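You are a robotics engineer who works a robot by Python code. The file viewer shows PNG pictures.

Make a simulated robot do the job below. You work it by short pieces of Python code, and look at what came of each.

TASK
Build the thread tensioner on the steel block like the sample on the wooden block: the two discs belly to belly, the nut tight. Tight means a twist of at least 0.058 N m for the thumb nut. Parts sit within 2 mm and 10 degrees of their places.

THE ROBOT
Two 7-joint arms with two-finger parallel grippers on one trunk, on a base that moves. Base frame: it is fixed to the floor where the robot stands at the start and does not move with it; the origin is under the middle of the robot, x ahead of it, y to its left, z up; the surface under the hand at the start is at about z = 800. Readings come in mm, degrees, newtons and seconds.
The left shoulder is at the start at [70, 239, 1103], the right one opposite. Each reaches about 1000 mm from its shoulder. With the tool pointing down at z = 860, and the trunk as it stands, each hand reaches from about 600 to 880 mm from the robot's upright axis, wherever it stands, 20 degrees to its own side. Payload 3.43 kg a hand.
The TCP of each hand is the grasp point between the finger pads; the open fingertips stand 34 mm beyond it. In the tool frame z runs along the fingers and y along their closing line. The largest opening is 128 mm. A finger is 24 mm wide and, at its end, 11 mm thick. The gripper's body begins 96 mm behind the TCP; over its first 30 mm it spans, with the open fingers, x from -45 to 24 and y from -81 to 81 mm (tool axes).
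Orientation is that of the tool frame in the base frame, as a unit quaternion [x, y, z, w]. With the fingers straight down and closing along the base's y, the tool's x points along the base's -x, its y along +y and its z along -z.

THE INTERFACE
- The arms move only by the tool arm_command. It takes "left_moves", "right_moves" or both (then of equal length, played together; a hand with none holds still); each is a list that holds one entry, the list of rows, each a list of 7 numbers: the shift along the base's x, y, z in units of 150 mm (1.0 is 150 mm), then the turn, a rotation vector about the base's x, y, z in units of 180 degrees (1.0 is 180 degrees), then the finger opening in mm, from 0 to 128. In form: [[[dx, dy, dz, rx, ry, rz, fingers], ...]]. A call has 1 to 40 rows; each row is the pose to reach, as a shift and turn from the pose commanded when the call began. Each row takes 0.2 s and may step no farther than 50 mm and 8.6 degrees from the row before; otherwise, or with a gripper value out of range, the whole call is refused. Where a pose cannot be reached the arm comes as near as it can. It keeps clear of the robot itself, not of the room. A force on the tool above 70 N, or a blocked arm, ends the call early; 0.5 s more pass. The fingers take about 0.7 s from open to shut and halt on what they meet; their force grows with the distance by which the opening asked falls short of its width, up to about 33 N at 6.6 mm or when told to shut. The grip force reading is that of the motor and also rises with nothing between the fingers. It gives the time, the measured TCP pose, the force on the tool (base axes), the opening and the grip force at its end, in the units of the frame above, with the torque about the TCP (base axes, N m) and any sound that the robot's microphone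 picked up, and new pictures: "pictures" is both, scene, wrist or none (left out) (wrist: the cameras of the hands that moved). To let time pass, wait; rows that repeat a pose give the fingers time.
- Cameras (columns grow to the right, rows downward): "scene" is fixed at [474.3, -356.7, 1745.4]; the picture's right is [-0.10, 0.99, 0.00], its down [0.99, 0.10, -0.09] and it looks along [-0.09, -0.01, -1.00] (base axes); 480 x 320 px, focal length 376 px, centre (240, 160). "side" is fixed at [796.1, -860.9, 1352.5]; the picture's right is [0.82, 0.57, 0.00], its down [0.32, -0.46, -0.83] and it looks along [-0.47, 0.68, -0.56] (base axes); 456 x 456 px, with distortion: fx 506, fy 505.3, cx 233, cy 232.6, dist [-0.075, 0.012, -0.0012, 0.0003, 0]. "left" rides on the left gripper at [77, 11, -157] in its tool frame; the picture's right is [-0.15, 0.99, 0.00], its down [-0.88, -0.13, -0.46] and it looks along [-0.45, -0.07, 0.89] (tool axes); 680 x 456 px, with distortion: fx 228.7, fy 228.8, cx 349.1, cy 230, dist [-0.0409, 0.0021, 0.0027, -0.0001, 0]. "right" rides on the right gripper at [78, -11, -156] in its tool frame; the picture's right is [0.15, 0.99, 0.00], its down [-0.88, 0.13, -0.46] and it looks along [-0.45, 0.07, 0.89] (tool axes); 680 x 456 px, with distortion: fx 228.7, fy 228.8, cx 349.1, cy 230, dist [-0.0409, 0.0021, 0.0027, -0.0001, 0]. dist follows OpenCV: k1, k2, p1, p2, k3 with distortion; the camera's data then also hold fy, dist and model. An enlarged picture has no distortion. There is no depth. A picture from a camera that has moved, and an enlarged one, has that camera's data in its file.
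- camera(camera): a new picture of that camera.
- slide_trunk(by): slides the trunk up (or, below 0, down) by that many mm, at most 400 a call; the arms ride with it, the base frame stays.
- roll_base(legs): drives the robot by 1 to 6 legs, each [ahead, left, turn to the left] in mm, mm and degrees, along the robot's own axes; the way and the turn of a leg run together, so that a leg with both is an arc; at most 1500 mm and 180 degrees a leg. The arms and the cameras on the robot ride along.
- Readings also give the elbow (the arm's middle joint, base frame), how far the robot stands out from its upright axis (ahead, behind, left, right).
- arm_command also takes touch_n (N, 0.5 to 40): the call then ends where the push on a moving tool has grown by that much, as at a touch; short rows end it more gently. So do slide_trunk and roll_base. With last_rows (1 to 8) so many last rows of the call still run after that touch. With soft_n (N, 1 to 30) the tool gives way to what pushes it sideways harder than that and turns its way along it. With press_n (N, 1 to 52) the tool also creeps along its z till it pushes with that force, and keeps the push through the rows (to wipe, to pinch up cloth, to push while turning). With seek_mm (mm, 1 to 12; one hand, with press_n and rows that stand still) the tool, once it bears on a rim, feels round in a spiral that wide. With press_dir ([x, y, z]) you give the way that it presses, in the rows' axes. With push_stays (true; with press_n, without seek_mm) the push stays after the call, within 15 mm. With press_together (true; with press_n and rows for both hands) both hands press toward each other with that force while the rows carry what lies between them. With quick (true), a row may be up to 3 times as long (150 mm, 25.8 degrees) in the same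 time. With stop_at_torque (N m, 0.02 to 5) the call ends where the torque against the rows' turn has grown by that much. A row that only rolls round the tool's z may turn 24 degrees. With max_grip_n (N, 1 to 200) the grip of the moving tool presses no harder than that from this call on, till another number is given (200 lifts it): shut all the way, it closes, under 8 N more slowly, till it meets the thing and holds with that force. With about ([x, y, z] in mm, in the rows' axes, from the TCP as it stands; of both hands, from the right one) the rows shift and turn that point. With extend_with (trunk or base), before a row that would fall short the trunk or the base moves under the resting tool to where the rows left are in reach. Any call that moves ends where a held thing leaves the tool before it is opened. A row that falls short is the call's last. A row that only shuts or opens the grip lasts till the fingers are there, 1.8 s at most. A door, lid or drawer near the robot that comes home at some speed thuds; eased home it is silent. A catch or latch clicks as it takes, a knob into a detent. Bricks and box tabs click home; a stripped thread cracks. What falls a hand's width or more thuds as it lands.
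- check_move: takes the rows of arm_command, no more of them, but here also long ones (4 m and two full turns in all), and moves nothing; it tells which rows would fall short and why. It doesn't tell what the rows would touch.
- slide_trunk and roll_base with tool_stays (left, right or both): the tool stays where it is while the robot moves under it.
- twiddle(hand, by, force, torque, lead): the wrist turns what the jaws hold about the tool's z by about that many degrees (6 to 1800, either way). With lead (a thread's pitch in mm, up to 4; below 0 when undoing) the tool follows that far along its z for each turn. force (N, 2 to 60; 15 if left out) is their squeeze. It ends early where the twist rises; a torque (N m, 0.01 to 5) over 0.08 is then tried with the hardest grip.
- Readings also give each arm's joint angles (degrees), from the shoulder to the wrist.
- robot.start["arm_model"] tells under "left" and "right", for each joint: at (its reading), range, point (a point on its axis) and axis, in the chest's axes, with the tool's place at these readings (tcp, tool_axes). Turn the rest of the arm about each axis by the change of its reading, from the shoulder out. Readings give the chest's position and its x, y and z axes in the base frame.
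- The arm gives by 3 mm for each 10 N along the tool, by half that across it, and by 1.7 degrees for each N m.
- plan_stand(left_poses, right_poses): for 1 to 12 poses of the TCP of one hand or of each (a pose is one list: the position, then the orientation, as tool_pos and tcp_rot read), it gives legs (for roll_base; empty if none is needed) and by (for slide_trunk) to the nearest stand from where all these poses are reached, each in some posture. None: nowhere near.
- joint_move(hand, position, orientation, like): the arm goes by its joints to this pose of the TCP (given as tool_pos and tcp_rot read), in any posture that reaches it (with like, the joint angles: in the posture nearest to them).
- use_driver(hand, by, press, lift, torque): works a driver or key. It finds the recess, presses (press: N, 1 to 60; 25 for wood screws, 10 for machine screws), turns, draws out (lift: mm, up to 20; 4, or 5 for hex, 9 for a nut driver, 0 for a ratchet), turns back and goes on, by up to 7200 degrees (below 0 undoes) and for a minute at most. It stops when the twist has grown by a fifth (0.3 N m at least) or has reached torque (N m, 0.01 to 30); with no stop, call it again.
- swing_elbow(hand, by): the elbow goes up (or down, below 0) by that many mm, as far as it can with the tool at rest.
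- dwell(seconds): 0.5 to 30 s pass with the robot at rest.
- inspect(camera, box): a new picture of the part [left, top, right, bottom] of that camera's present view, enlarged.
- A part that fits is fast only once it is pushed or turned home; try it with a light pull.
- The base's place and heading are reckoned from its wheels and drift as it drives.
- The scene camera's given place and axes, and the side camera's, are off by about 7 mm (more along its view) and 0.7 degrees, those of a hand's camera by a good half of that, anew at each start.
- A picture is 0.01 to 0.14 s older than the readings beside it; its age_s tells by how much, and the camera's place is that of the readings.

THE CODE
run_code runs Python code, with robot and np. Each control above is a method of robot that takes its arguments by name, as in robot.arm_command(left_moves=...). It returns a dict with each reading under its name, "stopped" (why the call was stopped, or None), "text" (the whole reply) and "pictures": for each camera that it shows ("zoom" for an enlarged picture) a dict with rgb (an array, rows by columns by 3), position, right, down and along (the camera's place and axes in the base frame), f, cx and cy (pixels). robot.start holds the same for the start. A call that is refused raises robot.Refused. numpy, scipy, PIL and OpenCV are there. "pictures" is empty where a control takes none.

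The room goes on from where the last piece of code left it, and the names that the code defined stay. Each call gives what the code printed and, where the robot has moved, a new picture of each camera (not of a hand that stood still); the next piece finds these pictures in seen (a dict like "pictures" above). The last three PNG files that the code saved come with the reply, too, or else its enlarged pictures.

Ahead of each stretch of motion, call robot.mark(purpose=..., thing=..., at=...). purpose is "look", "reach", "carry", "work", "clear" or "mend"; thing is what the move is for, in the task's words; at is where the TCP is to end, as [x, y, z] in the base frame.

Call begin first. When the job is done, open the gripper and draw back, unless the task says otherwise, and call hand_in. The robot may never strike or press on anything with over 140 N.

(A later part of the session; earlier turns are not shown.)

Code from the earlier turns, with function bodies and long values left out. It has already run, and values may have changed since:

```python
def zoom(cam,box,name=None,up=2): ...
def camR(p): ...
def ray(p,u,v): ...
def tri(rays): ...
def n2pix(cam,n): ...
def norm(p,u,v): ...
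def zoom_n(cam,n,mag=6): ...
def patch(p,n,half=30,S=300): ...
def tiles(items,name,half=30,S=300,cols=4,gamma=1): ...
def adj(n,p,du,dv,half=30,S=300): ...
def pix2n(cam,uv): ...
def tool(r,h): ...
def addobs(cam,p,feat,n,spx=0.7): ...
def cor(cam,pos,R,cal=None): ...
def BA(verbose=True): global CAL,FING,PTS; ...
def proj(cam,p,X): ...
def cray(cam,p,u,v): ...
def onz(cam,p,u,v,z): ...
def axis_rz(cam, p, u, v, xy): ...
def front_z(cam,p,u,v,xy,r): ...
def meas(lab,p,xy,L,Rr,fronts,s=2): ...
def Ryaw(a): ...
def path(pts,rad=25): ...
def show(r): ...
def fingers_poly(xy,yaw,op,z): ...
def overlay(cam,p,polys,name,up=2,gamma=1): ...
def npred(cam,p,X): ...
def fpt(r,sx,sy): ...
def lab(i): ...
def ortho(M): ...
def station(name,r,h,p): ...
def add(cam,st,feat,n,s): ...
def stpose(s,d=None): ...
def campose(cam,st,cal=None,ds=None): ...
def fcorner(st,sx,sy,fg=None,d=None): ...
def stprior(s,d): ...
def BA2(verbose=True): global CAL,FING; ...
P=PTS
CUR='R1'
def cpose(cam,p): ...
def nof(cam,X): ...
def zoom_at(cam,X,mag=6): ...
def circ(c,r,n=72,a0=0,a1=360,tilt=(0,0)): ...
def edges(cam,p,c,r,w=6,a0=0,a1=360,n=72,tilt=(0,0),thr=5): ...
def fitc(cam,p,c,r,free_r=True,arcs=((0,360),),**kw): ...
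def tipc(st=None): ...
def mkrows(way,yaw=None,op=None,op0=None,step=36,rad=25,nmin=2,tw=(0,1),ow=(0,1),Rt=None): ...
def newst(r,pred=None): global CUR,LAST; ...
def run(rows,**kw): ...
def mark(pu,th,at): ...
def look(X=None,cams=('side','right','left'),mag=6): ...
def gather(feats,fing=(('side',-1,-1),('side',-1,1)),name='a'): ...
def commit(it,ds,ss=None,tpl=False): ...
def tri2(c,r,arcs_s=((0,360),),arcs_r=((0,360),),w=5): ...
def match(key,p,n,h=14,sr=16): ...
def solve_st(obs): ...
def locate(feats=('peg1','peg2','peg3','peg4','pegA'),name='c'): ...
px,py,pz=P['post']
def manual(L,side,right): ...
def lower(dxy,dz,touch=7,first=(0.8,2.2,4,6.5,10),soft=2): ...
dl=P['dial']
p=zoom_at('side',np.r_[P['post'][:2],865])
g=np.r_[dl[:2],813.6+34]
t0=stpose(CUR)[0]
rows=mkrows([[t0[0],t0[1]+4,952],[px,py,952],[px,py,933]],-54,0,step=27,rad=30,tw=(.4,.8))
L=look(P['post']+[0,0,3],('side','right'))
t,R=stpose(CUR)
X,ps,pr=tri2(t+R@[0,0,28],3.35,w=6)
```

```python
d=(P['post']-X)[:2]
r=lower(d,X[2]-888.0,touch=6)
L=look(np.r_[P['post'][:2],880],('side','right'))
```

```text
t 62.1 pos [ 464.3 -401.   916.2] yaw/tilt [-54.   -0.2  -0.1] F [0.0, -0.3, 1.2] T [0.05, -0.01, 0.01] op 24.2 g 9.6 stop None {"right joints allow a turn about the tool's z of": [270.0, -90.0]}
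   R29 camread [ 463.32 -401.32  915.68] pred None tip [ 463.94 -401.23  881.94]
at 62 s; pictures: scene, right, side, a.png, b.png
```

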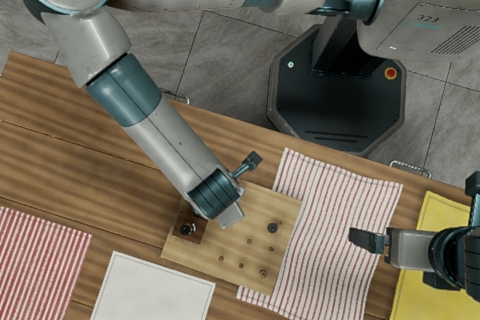

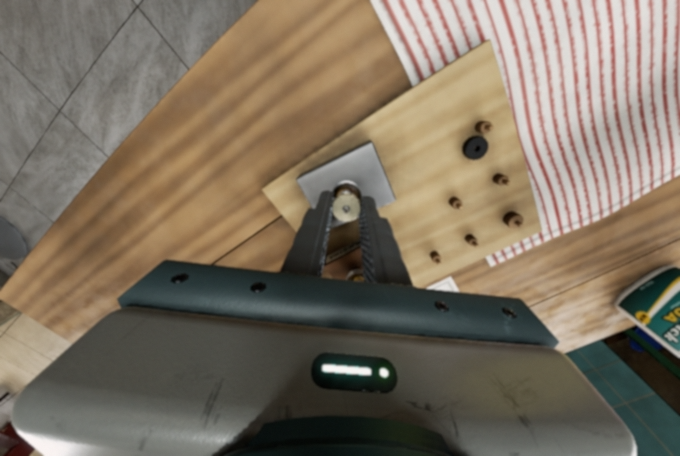

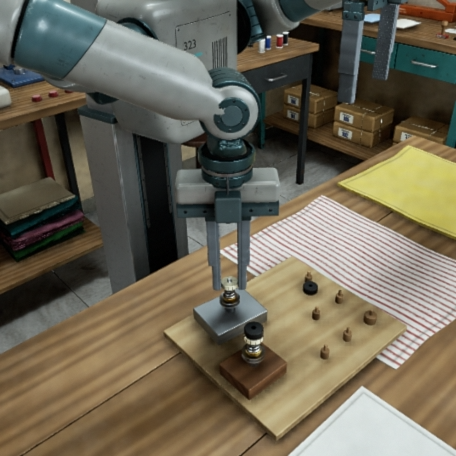

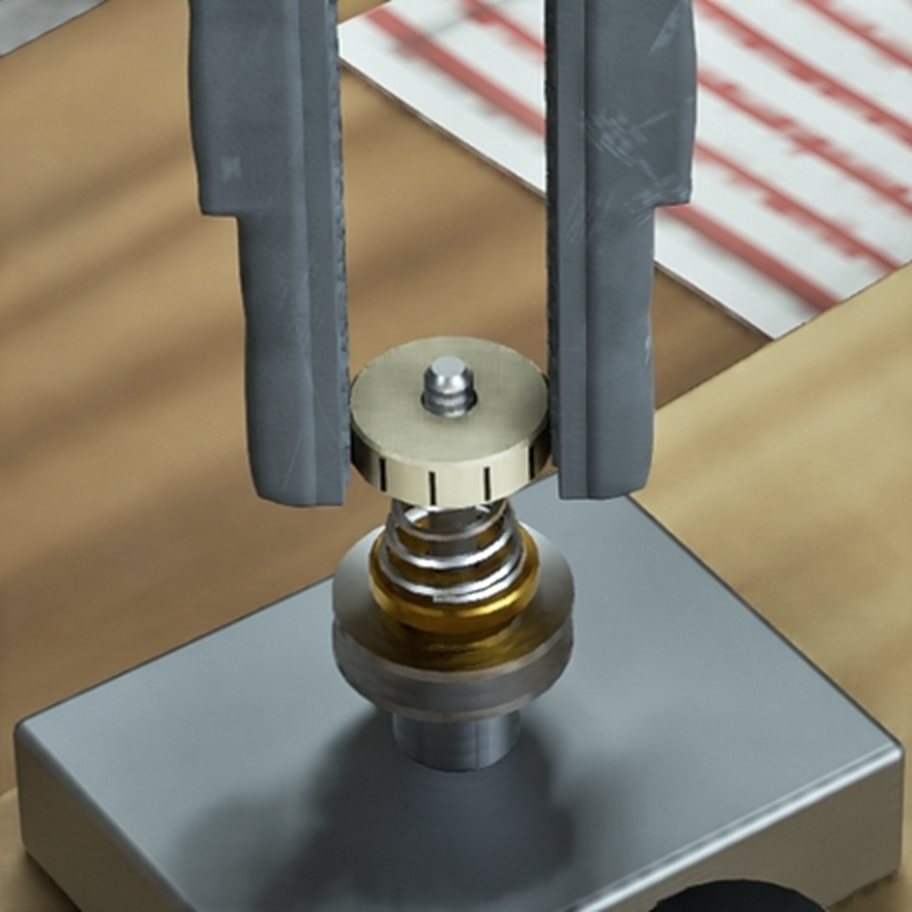

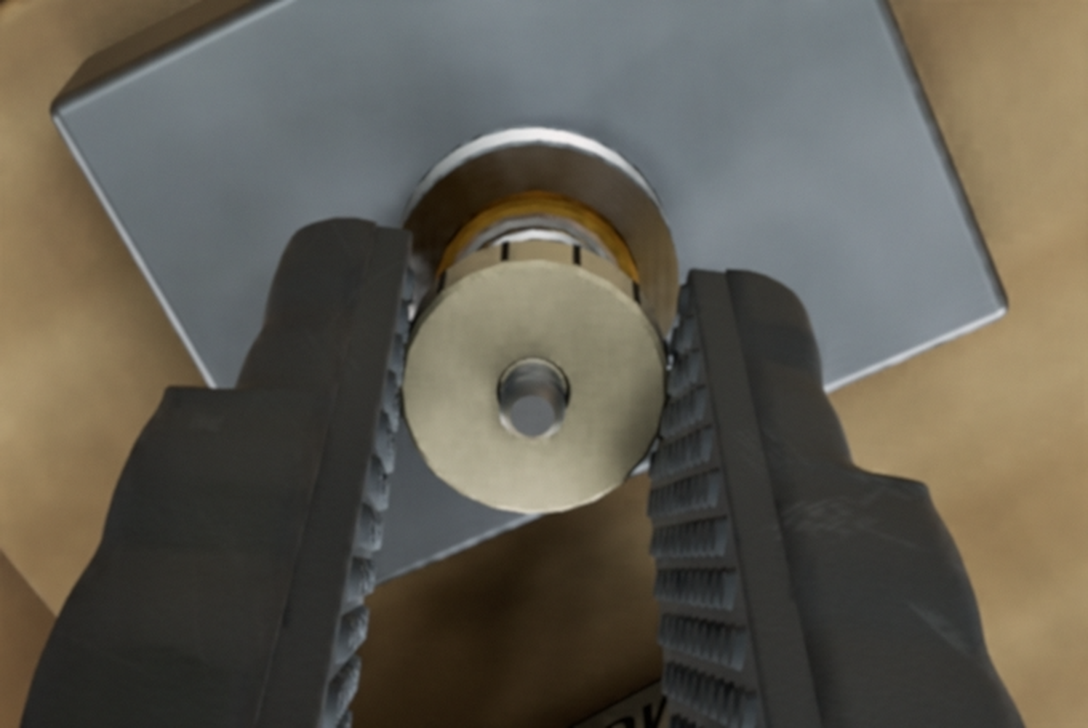

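```python
mark('clear','dial',[px,py,945])
run([[0,0,0,0,0,0,37]])
nt=P['nut']
mark('reach','thumb nut',[nt[0],nt[1],848.8])
t0=stpose(CUR)[0]
rows=mkrows([[t0[0],t0[1],950],[nt[0],nt[1],935],[nt[0],nt[1],864]],-54,37,37,step=30,rad=25)
run(rows)
L=look(nt+[0,0,4],('side','right'))
print(tipc())
p=zoom_at('side',np.r_[P['post'][:2],870]);overlay('side',p,[circ([px,py,863],10),circ([px,py,888],12)],'c')
```

```text
t 62.7 pos [ 464.3 -401.   915.9] yaw/tilt [-54.   -0.2  -0.1] F [0.3, -0.5, 0.1] T [0.01, -0.01, -0.01] op 37.1 g 0.0 stop None {'left_mean force': [0.11, 0.16, 0.02], 'right_mean force': [0.14, 0.1, 0.17], "right joints allow a turn about the tool's z of": [270.0, -90.0]}
   R30 camread [ 463.27 -401.27  915.37] pred [ 463.81 -401.16  915.94] tip [ 463.91 -401.21  881.74]
t 65.5 pos [ 534.7 -271.9  864.1] yaw/tilt [-54.    -0.     0.26] F [0.4, -1.3, 0.4] T [-0.01, 0.01, 0.0] op 37.1 g 0.1 stop None {"right joints allow a turn about the tool's z of": [240.0, -100.0]}
   R31 camread [ 534.2  -272.63  863.26] pred [ 534.86 -273.16  864.  ] tip [ 534.57 -272.46  829.79]
[ 534.57 -272.46  829.79]
at 66 s; pictures: scene, right, side, a.png, b.png, c.png
```

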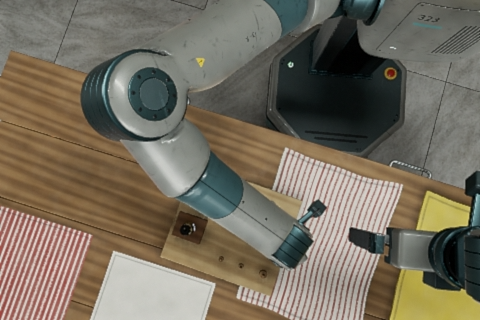

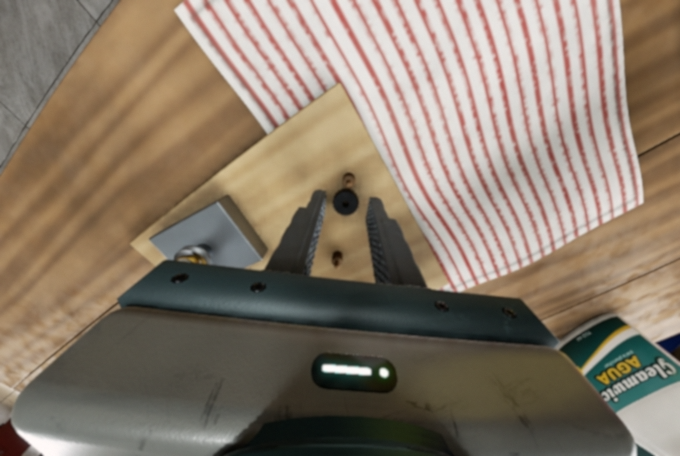

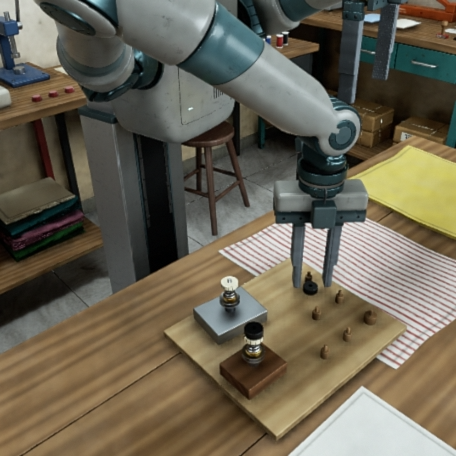

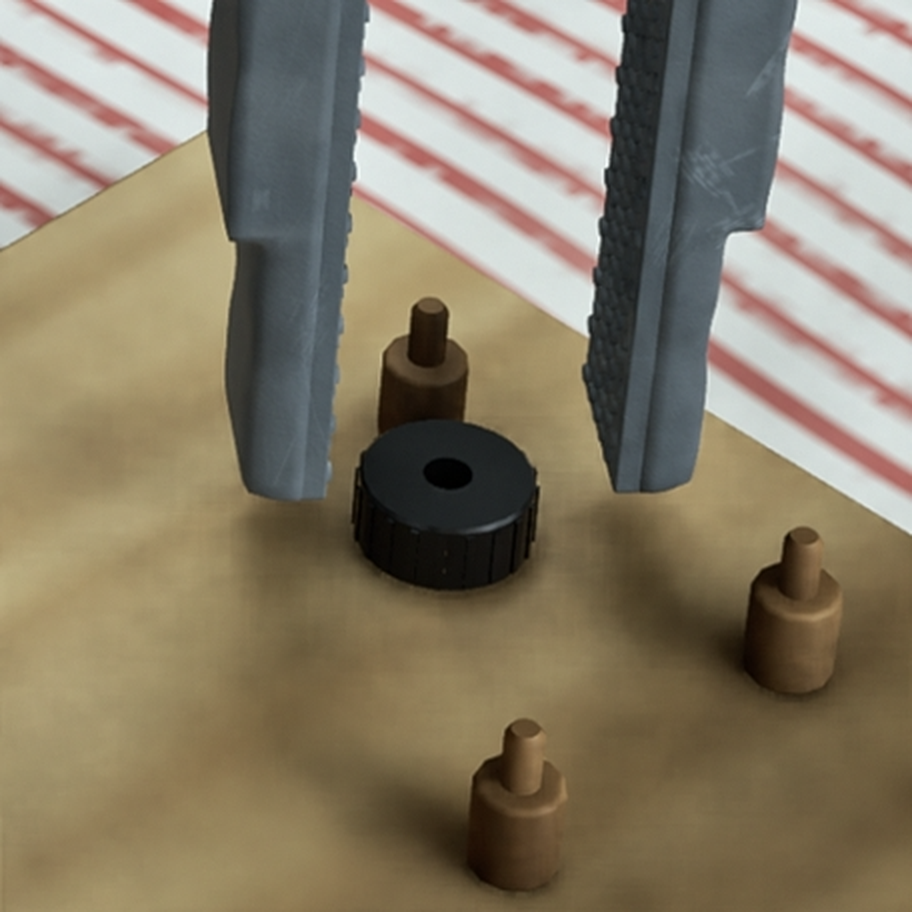

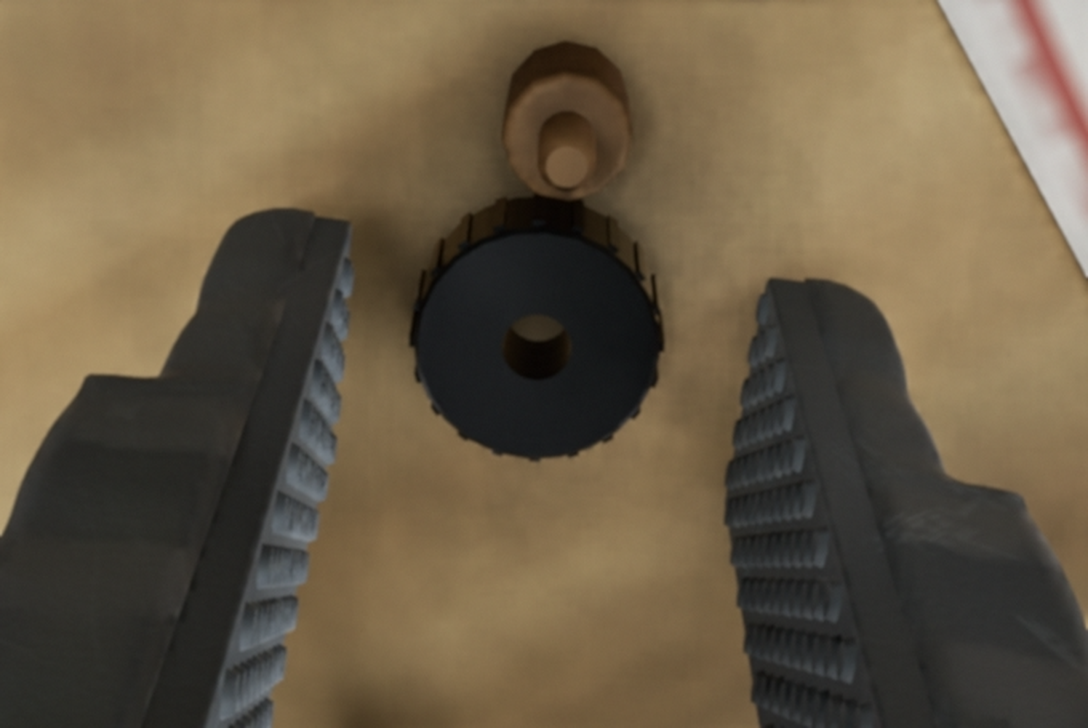

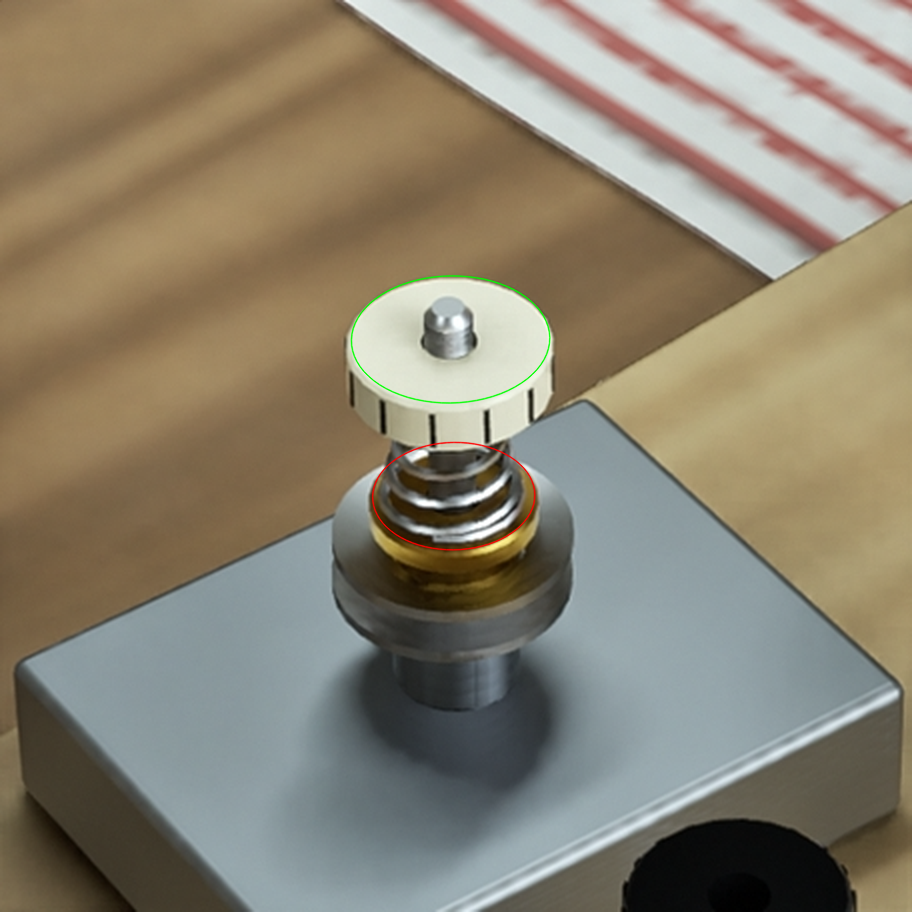

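```python
solve_st(manual(L,{-1:(326,497),1:(615,491)},{'nut':(537,347),'peg1':(567,167)}))
g=np.r_[nt[:2],815.2+34]
rows=mkrows([g],None,33.5,37,step=7)
rows.append(rows[-1][:6]+[0])
run(rows,max_grip_n=20)
L=look(cams=('side','right'))
t,R=stpose(CUR);c=fitc('right',L['right'],np.r_[tipc()[:2],823.5],3.3,w=8);print(R.T@(c-t))
```

```text
res [0.3 0.4 1.6 1.3] tcp [ 535.21 -272.82  863.47] tip [ 535.19 -272.66  829.47] ang [-54.04   0.02   0.27]
t 67.2 pos [ 536.1 -272.9  849.8] yaw/tilt [-54.     0.1    0.31] F [0.1, 0.0, 1.4] T [0.04, -0.04, -0.01] op 22.8 g 18.0 stop None {"right joints allow a turn about the tool's z of": [240.0, -110.0]}
   R32 camread [ 533.67 -274.6   848.42] pred [ 534.86 -273.16  849.2 ] tip [ 534.8  -273.35  815.14]
fit right [ 534.6 -273.1  823.5] r 3.36 n 57 med 0.016
[ 0.37  0.   25.64]
at 67 s; pictures: scene, right, side, a.png, b.png
```

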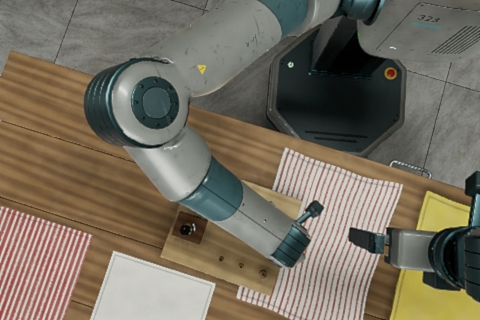

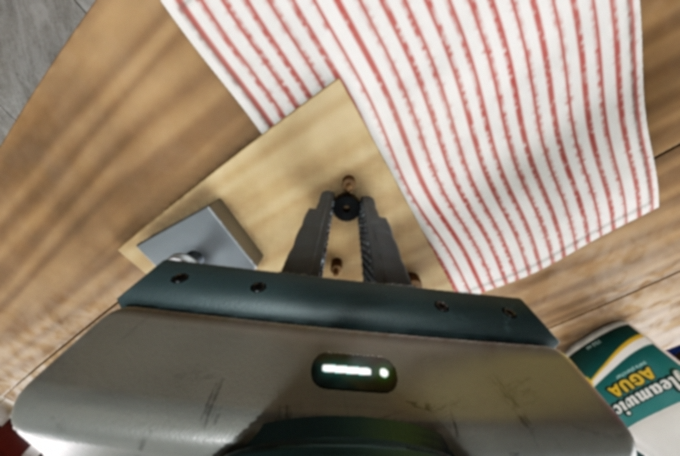

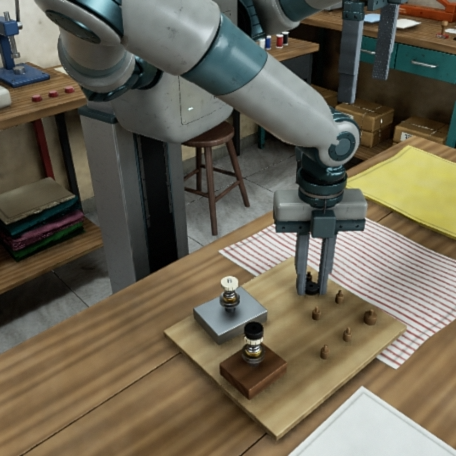

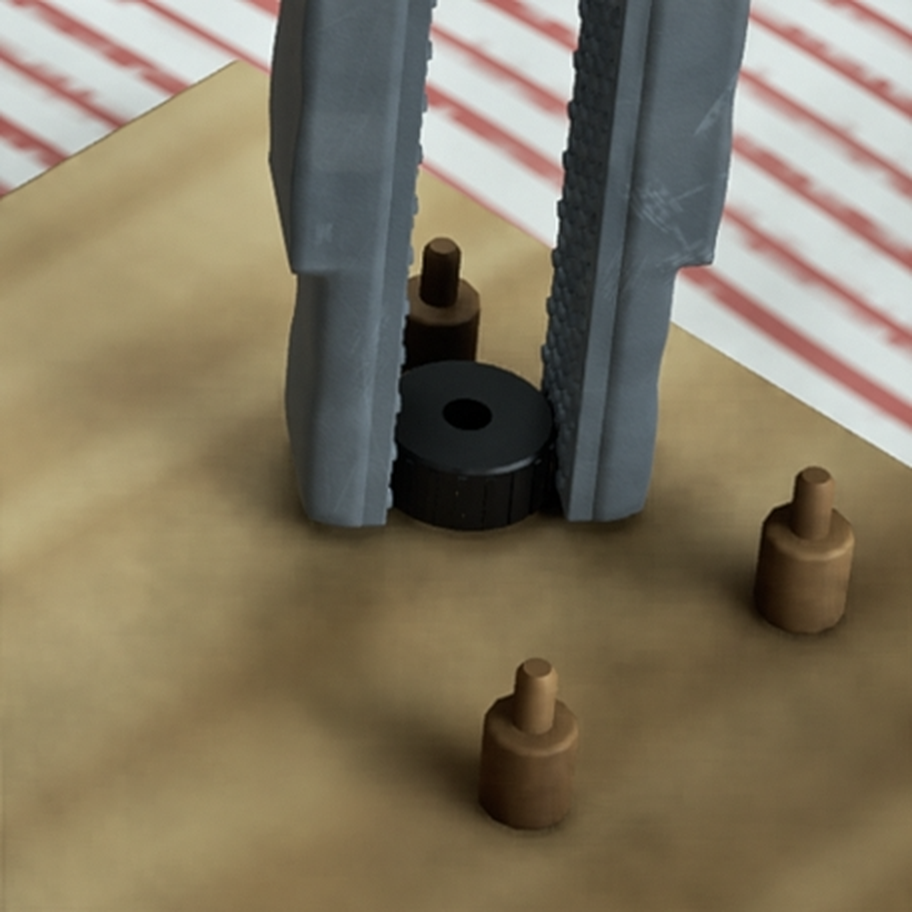

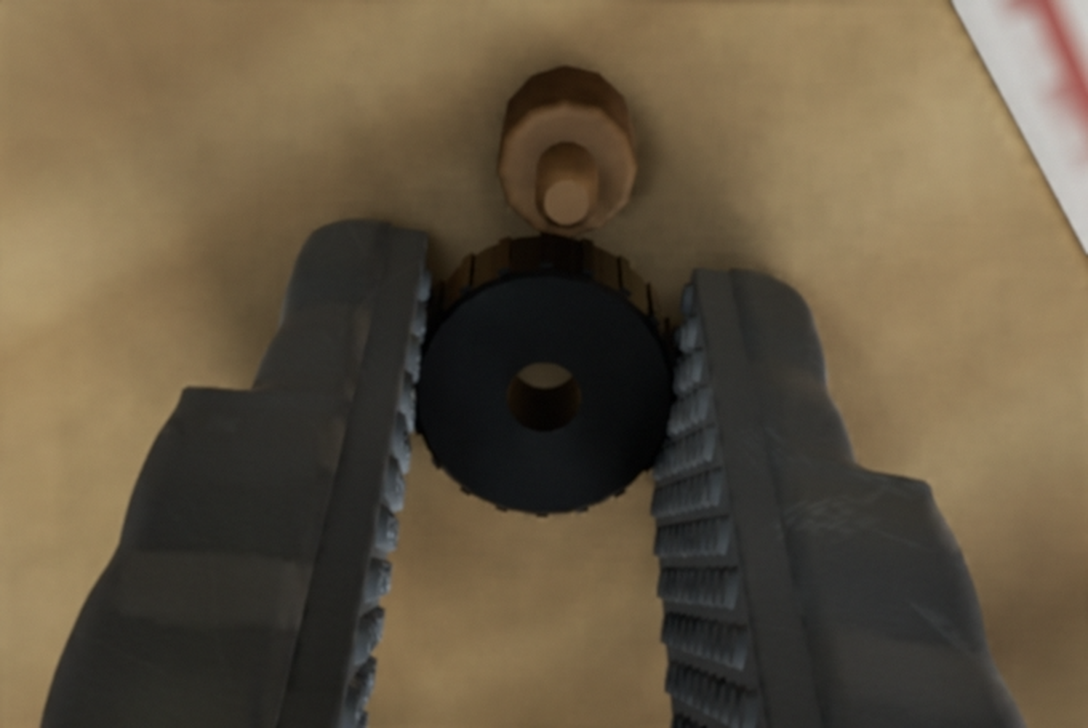

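```python
t0=stpose(CUR)[0]
mark('carry','thumb nut',[px,py,929])
rows=mkrows([t0+[0.5,-1,50],[px+15,py+28,950],[px+.2,py-.2,950],[px+.2,py-.2,934]],-54,0,step=26,rad=22)
run(rows)
locate(name=None)
L=look(P['post']+[0,0,3],('side','right'))
t,R=stpose(CUR);X,ps,pr=tri2(t+R@[0.3,0,25.6],3.33,w=6)
for cam,p,nm in(('side',ps,'a'),('right',pr,'b')):
    overlay(cam,p,[circ(X,3.33),circ(X-[0,0,.5],12),circ(X-[0,0,11.5],12)],nm,2,gamma=.6)
```

```text
t 70.2 pos [ 466.4 -400.8  934.7] yaw/tilt [-54.16   0.26   0.  ] F [-0.6, 0.1, 1.0] T [0.02, 0.01, -0.02] op 22.8 g 18.2 stop None {"right joints allow a turn about the tool's z of": [270.0, -90.0]}
   R33 camread [ 465.2  -402.63  933.68] pred [ 465.19 -401.31  934.  ] tip [ 465.49 -401.59  900.13]
match [0.92 0.95 0.97 0.92 0.95 0.64 0.5 ]
res [ 0.2  1.   0.6  0.5  0.   0.9 22.3] tcp [ 466.37 -401.62  934.49] tip [ 466.26 -401.63  900.49] ang [-54.07   0.18  -0.02]
fit side [ 465.91 -400.76  908.89] r 3.30 n 91 med 0.031
fit right [ 466.05 -401.32  908.89] r 3.41 n 74 med 0.015
tri [ 466.06 -401.16  909.21] [np.float64(0.11400219901947492), np.float64(0.11400219901952459)] in tool [ 0.51  0.08 25.28] to post [ -1.07   0.05 -16.22]
at 70 s; pictures: scene, right, side, a.png, b.png
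```

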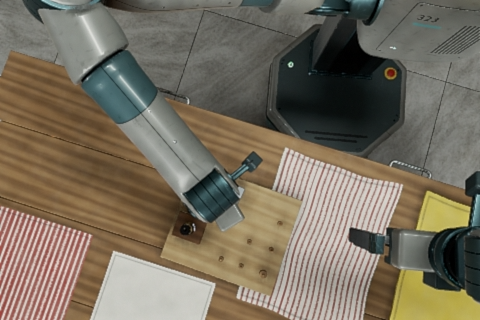

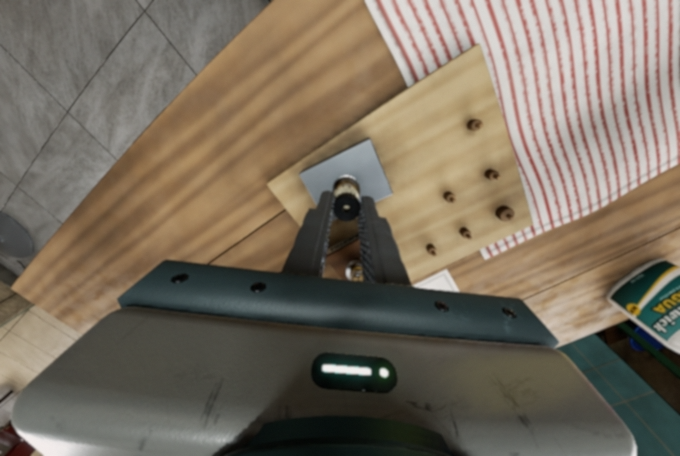

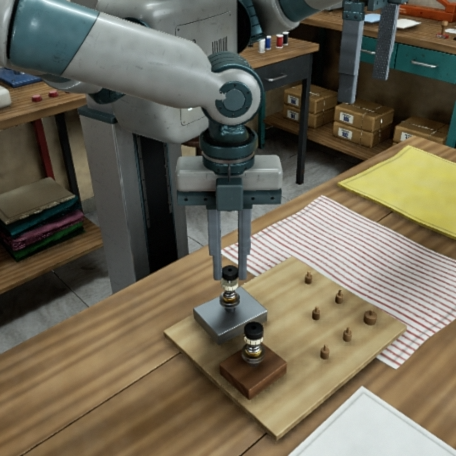

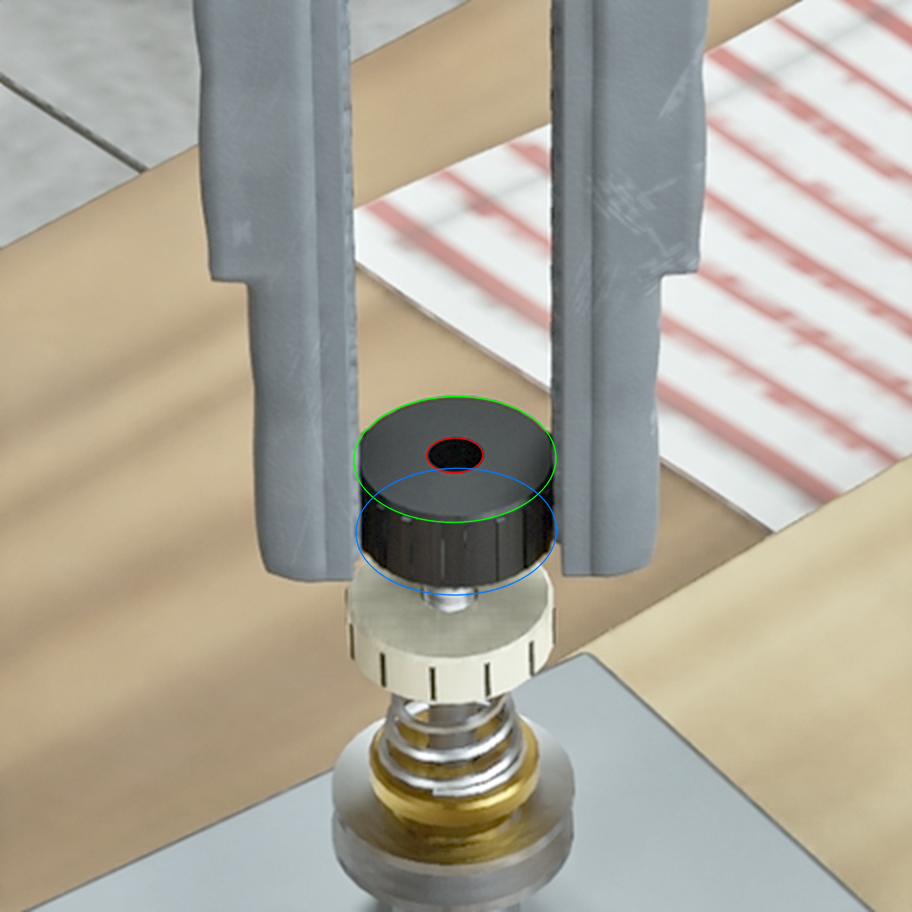

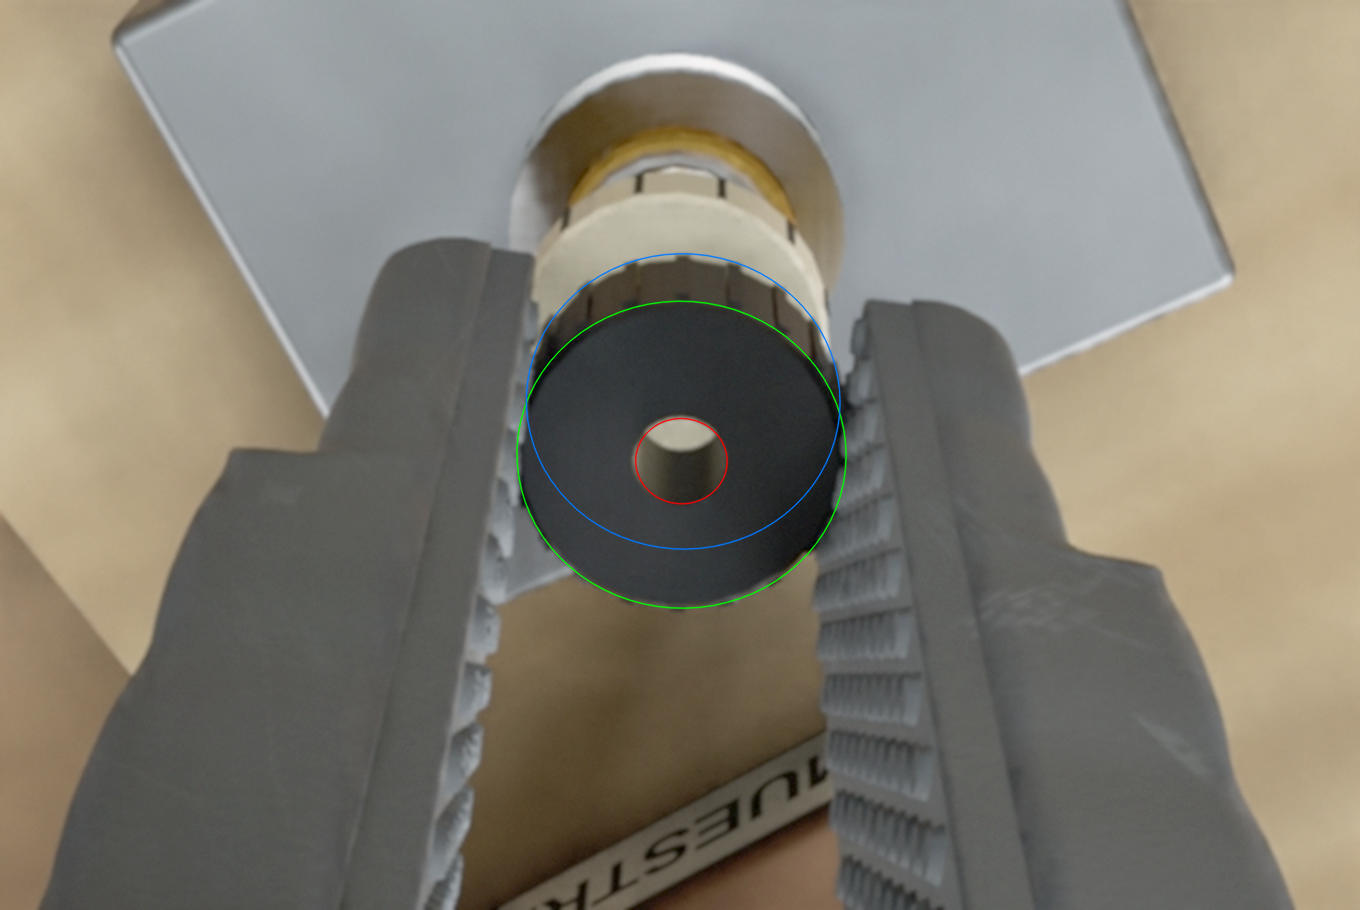

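```python
NT=stpose(CUR)[1].T@(X-stpose(CUR)[0])
d=(P['post']-X)[:2]
rows=[[float(d[0]/150),float(d[1]/150),-z/150,0,0,0,0] for z in (1,2.2,3.4,4.4,5.4,6.2,7,7.8,8.5)]
r=run(rows,touch_n=3)
locate(name=None)
t,R=stpose(CUR);X,ps,pr=tri2(t+R@NT,3.33,w=6)
for cam,p,nm in(('side',ps,'a'),('right',pr,'b')):
    overlay(cam,p,[],nm,2,gamma=.6)
```

```text
t 72.3 pos [ 463.9 -400.2  928. ] yaw/tilt [-54.16   0.15  -0.05] F [-1.4, -1.2, 0.3] T [0.0, -0.05, -0.05] op 22.8 g 18.1 stop stopped in row 8 (right hand): the force on the tool changed by as much as was asked; the commanded pose now lies on the row's line, as far along as the tool got {"right joints allow a turn about the tool's z of": [270.0, -90.0], 'stopped in row 8 (right hand)': "the force on the tool changed by as much as was asked; the commanded pose now lies on the row's line, as far along as the tool got"}
   R34 camread [ 463.91 -401.74  928.49] pred None tip [ 463.83 -400.98  894.24]
match [0.93 0.94 0.97 0.95 0.97 0.66 0.5 ]
res [ 0.3  0.4  0.2  0.5  0.3 24.3 20.6] tcp [ 465.13 -401.52  927.46] tip [ 465.09 -401.53  893.46] ang [-54.12   0.06  -0.01]
fit side [ 464.92 -401.26  902.18] r 3.31 n 91 med 0.031
fit right [ 464.78 -401.15  902.18] r 3.35 n 65 med 0.016
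tri [ 464.83 -401.17  902.08] [np.float64(0.021402985152342912), np.float64(0.021402985152382037)] in tool [ 0.45 -0.01 25.38] to post [ 0.16  0.06 -9.09]
at 72 s; pictures: scene, right, side, a.png, b.png
```

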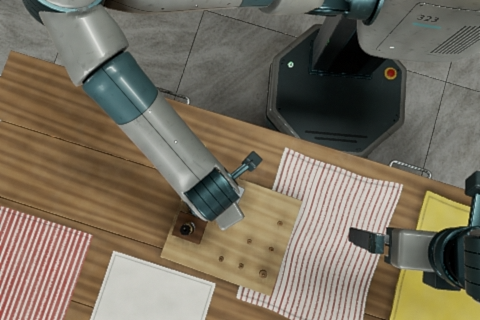

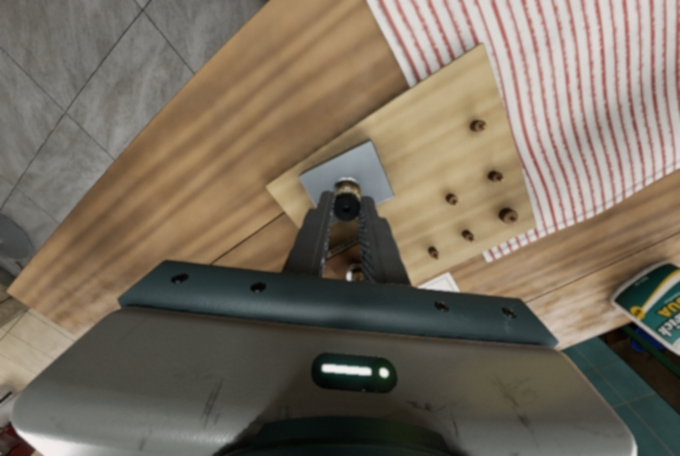

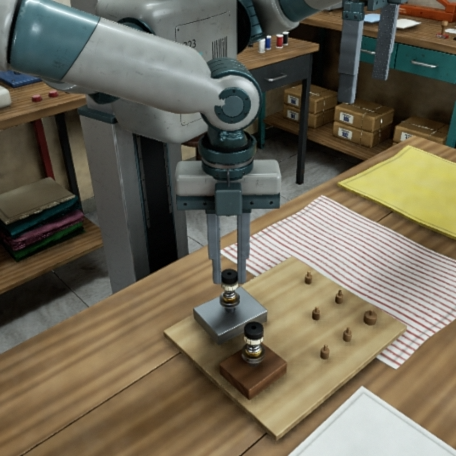

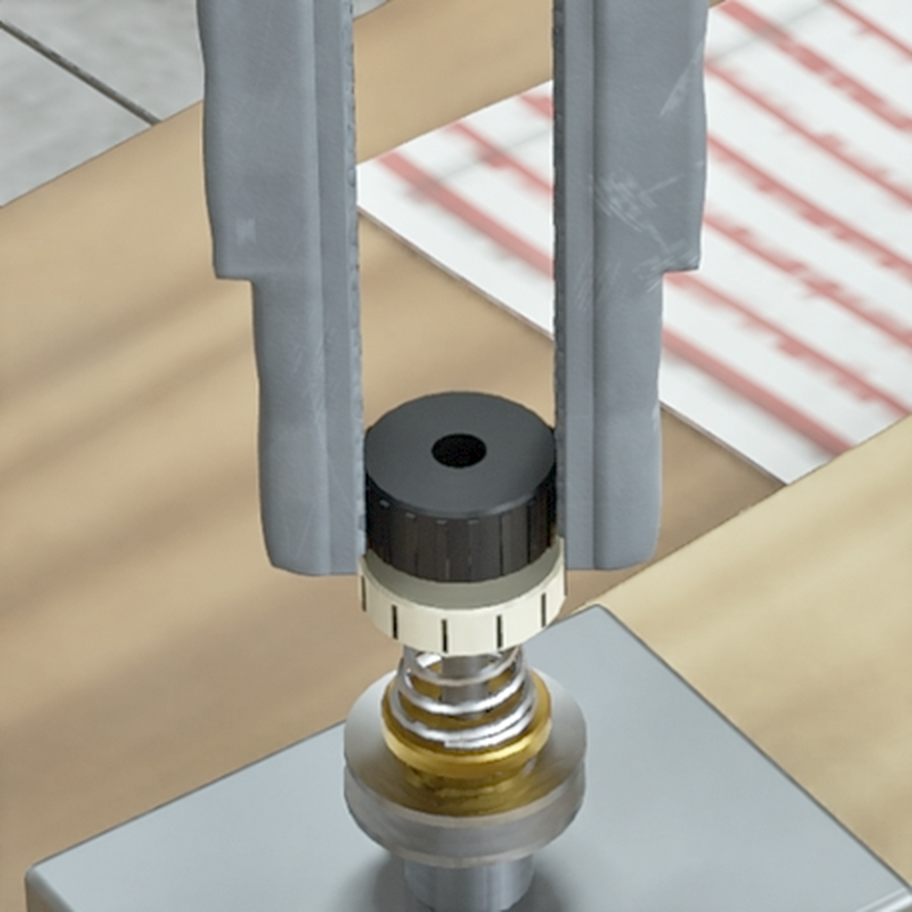

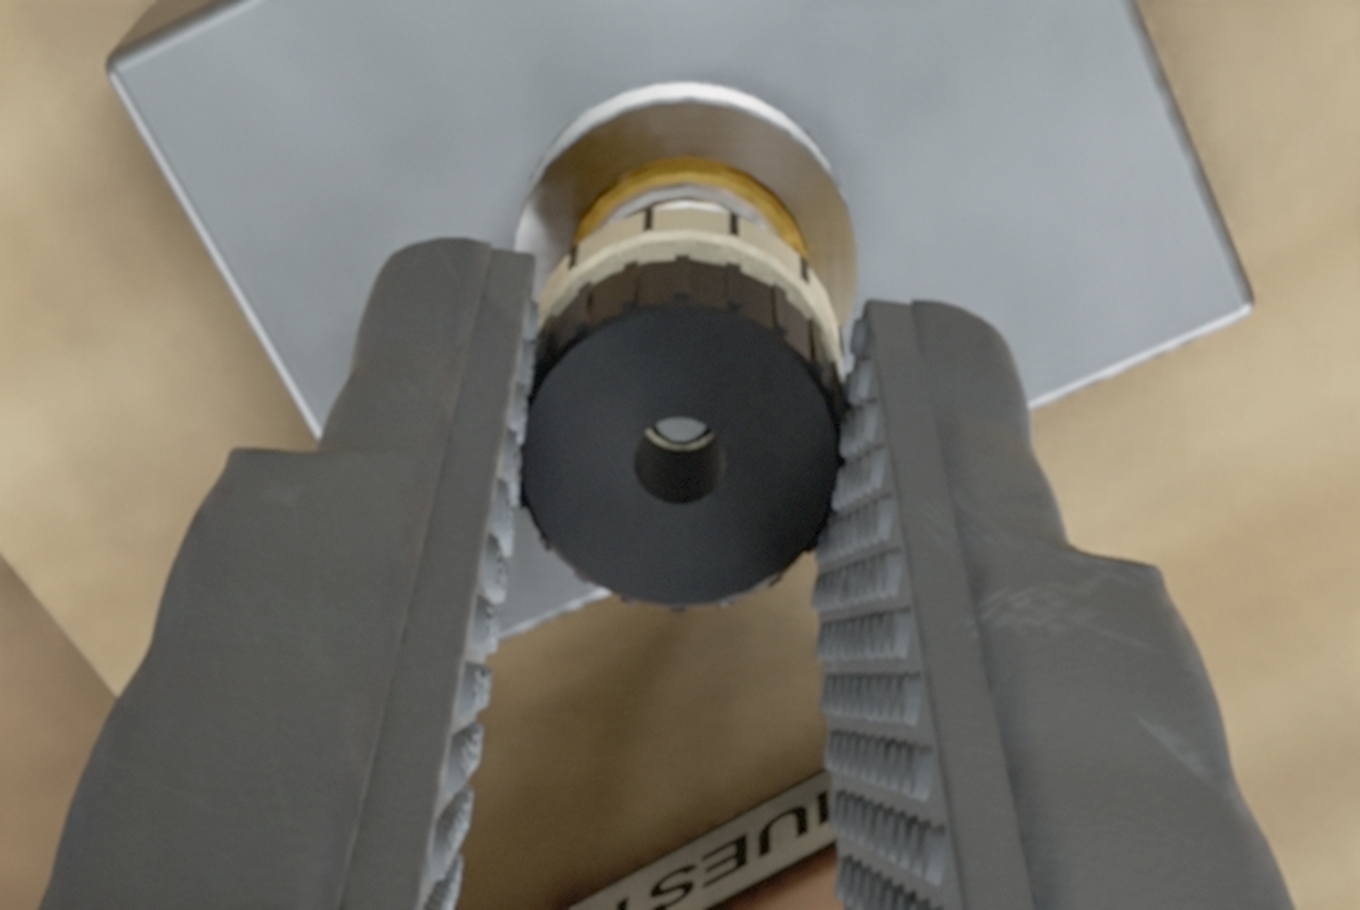

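```python
rows=[[0,0,0,0,0,-a/180,0] for a in (10,25,45,65,85,105,125,145,165,180)]
print(robot.check_move(right_moves=[rows])['text'])
mark('work','thumb nut',[px,py,924.5])
r=run(rows,press_n=3,stop_at_torque=0.15)
print(r['text'])
def nuttop(name='a'):
    p=zoom_at('side',[px,py,895]);
    c=fitc('side',p,[px,py,NZ[-1]],3.33,w=6);uv=proj('side',p,c)[0];a=axis_rz('side',p,uv[0],uv[1],P['post']);print('nut side off, top z',a);NZ.append(a[1])
    overlay('side',p,[],name,2,gamma=.6)
NZ=[901.7];nuttop()
p=zoom_at('right',[px,py,900]);overlay('right',p,[],'b',1.6,gamma=.6)
```

```text
every row is in reach
t 75.3 pos [ 464.  -400.1  926.3] yaw/tilt [125.74  -0.11   0.46] F [1.2, -0.7, 3.6] T [-0.03, -0.03, -0.01] op 22.7 g 18.3 stop None {"right joints allow a turn about the tool's z of": [90.0, -270.0]}
   R35 camread [ 465.02 -400.63  927.06] pred None tip [ 464.6  -400.1   892.68]
time: 75.3
left_tool_pos: [514.5, -95.6, 1128.7]
left_tcp_rot: [-0.001, 1.0, 0.002, 0.0]
left_ft_force: [-0.5, -0.6, -0.1]
left_wrist_torque: [0.04, 0.0, -0.02]
left_opening: 127.7
left_grip_force: 0.1
left_joint angles: [114.4, 3.0, -80.5, 84.8, -66.3, 102.0, -93.6]
left_elbow: [458.7, 229.4, 1285.6]
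right_tool_pos: [464.0, -400.1, 926.3]
right_tcp_rot: [0.89, -0.456, -0.001, -0.004]
right_ft_force: [1.2, -0.7, 3.6]
right_wrist_torque: [-0.03, -0.03, -0.01]
right_opening: 22.7
right_grip_force: 18.3
right_joint angles: [-23.8, 142.7, 0.4, 123.7, -55.2, 42.1, 84.3]
right_elbow: [240.7, -499.1, 1398.9]
right joints allow a turn about the tool's z of: [90.0, -270.0]
trunk travel left (down, up): [-583.0, 357.0]
robot x, y, heading: [-0.6, -3.2, 0.2]
stands out: [569.0, 299.0, 306.0, 584.0]
chest position: [4.4, -1.2, 1102.2]
chest axes: [[1.0, 0.0001, -0.0035], [-0.0001, 1.0, 0.0015], [0.0035, -0.0015, 1.0]]
fit side [ 464.74 -401.19  901.7 ] r 3.32 n 91 med 0.030
nut side off, top z [ -0.25 901.76]
at 75 s; pictures: scene, right, side, a.png, b.png
```

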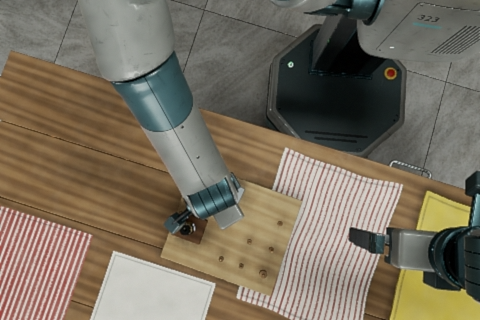

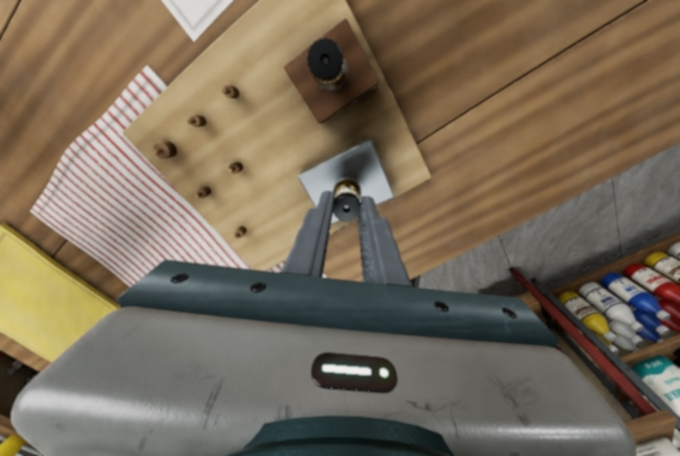

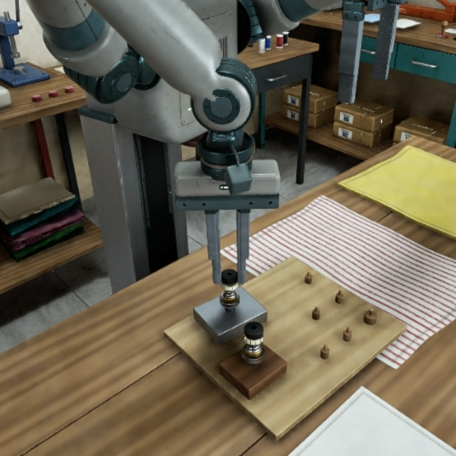

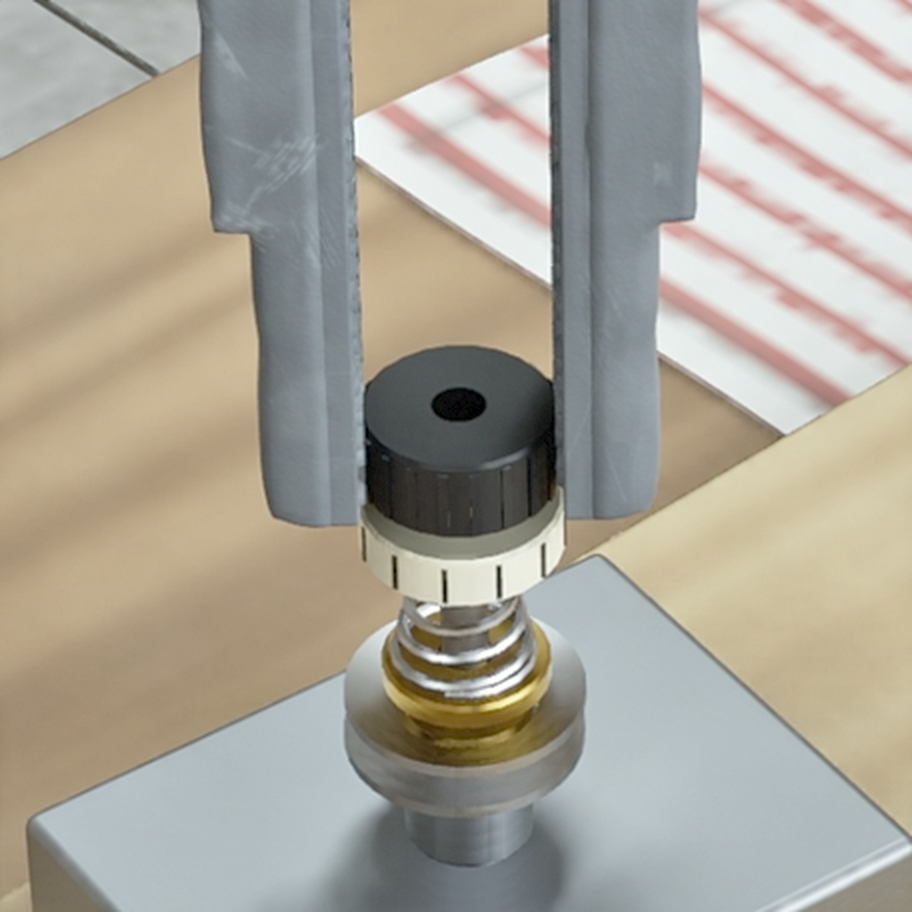

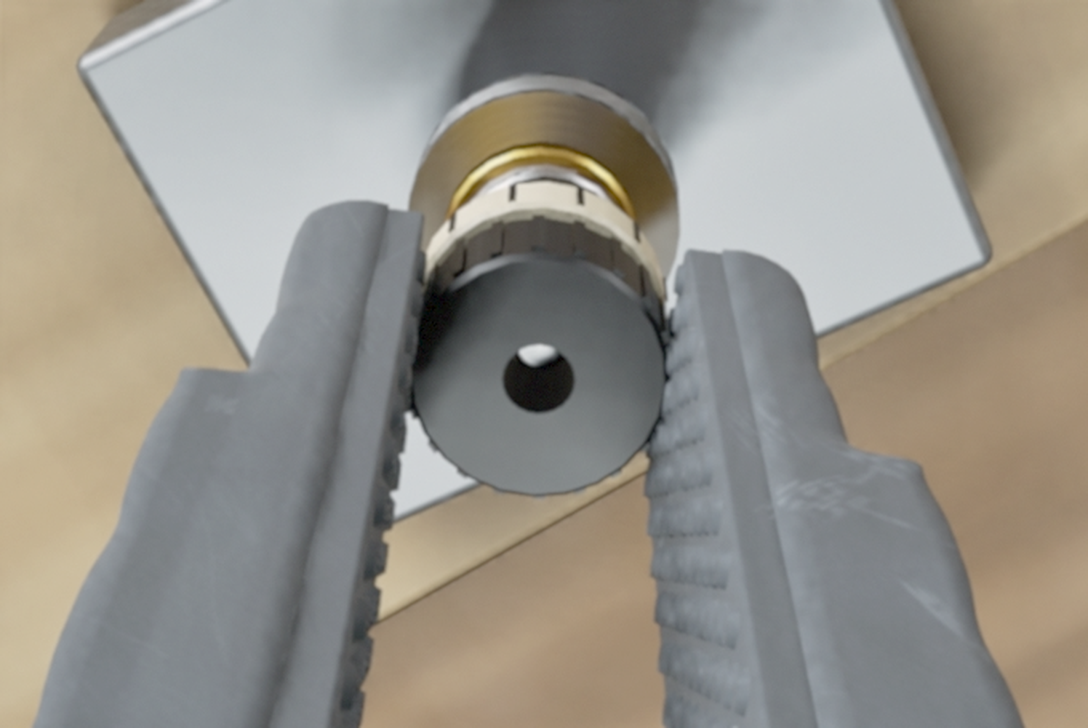

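```python
rows=[[0,0,0.8/150,0,0,0,32]]*2+[[0,0,1.6/150,0,0,a/180,32] for a in (8,30,53,76,99,122,145,166,180)]
run(rows)
locate(name=None);nuttop()
p=zoom_at('right',[px,py,900]);overlay('right',p,[],'b',1.6,gamma=.6)
print(P['post']-tipc())
```

```text
t 78.5 pos [ 464.1 -400.9  928.1] yaw/tilt [-53.75  -0.15   0.05] F [0.1, -0.5, -0.2] T [0.03, -0.04, 0.0] op 31.9 g 0.1 stop None {"right joints allow a turn about the tool's z of": [270.0, -90.0]}
   R36 camread [ 463.18 -402.76  928.4 ] pred [ 464.51 -400.37  928.28] tip [ 463.95 -401.45  894.26]
match [0.93 0.96 0.97 0.96 0.97 0.96 0.92]
res [0.2 0.8 0.6 0.9 0.5 0.2 0.6] tcp [ 464.31 -401.54  928.22] tip [ 464.35 -401.65  894.22] ang [-53.94  -0.08  -0.19]
fit side [ 464.74 -401.24  901.76] r 3.30 n 91 med 0.031
nut side off, top z [ -0.28 901.79]
[ 0.64  0.54 -1.23]
at 78 s; pictures: scene, right, side, a.png, b.png
```

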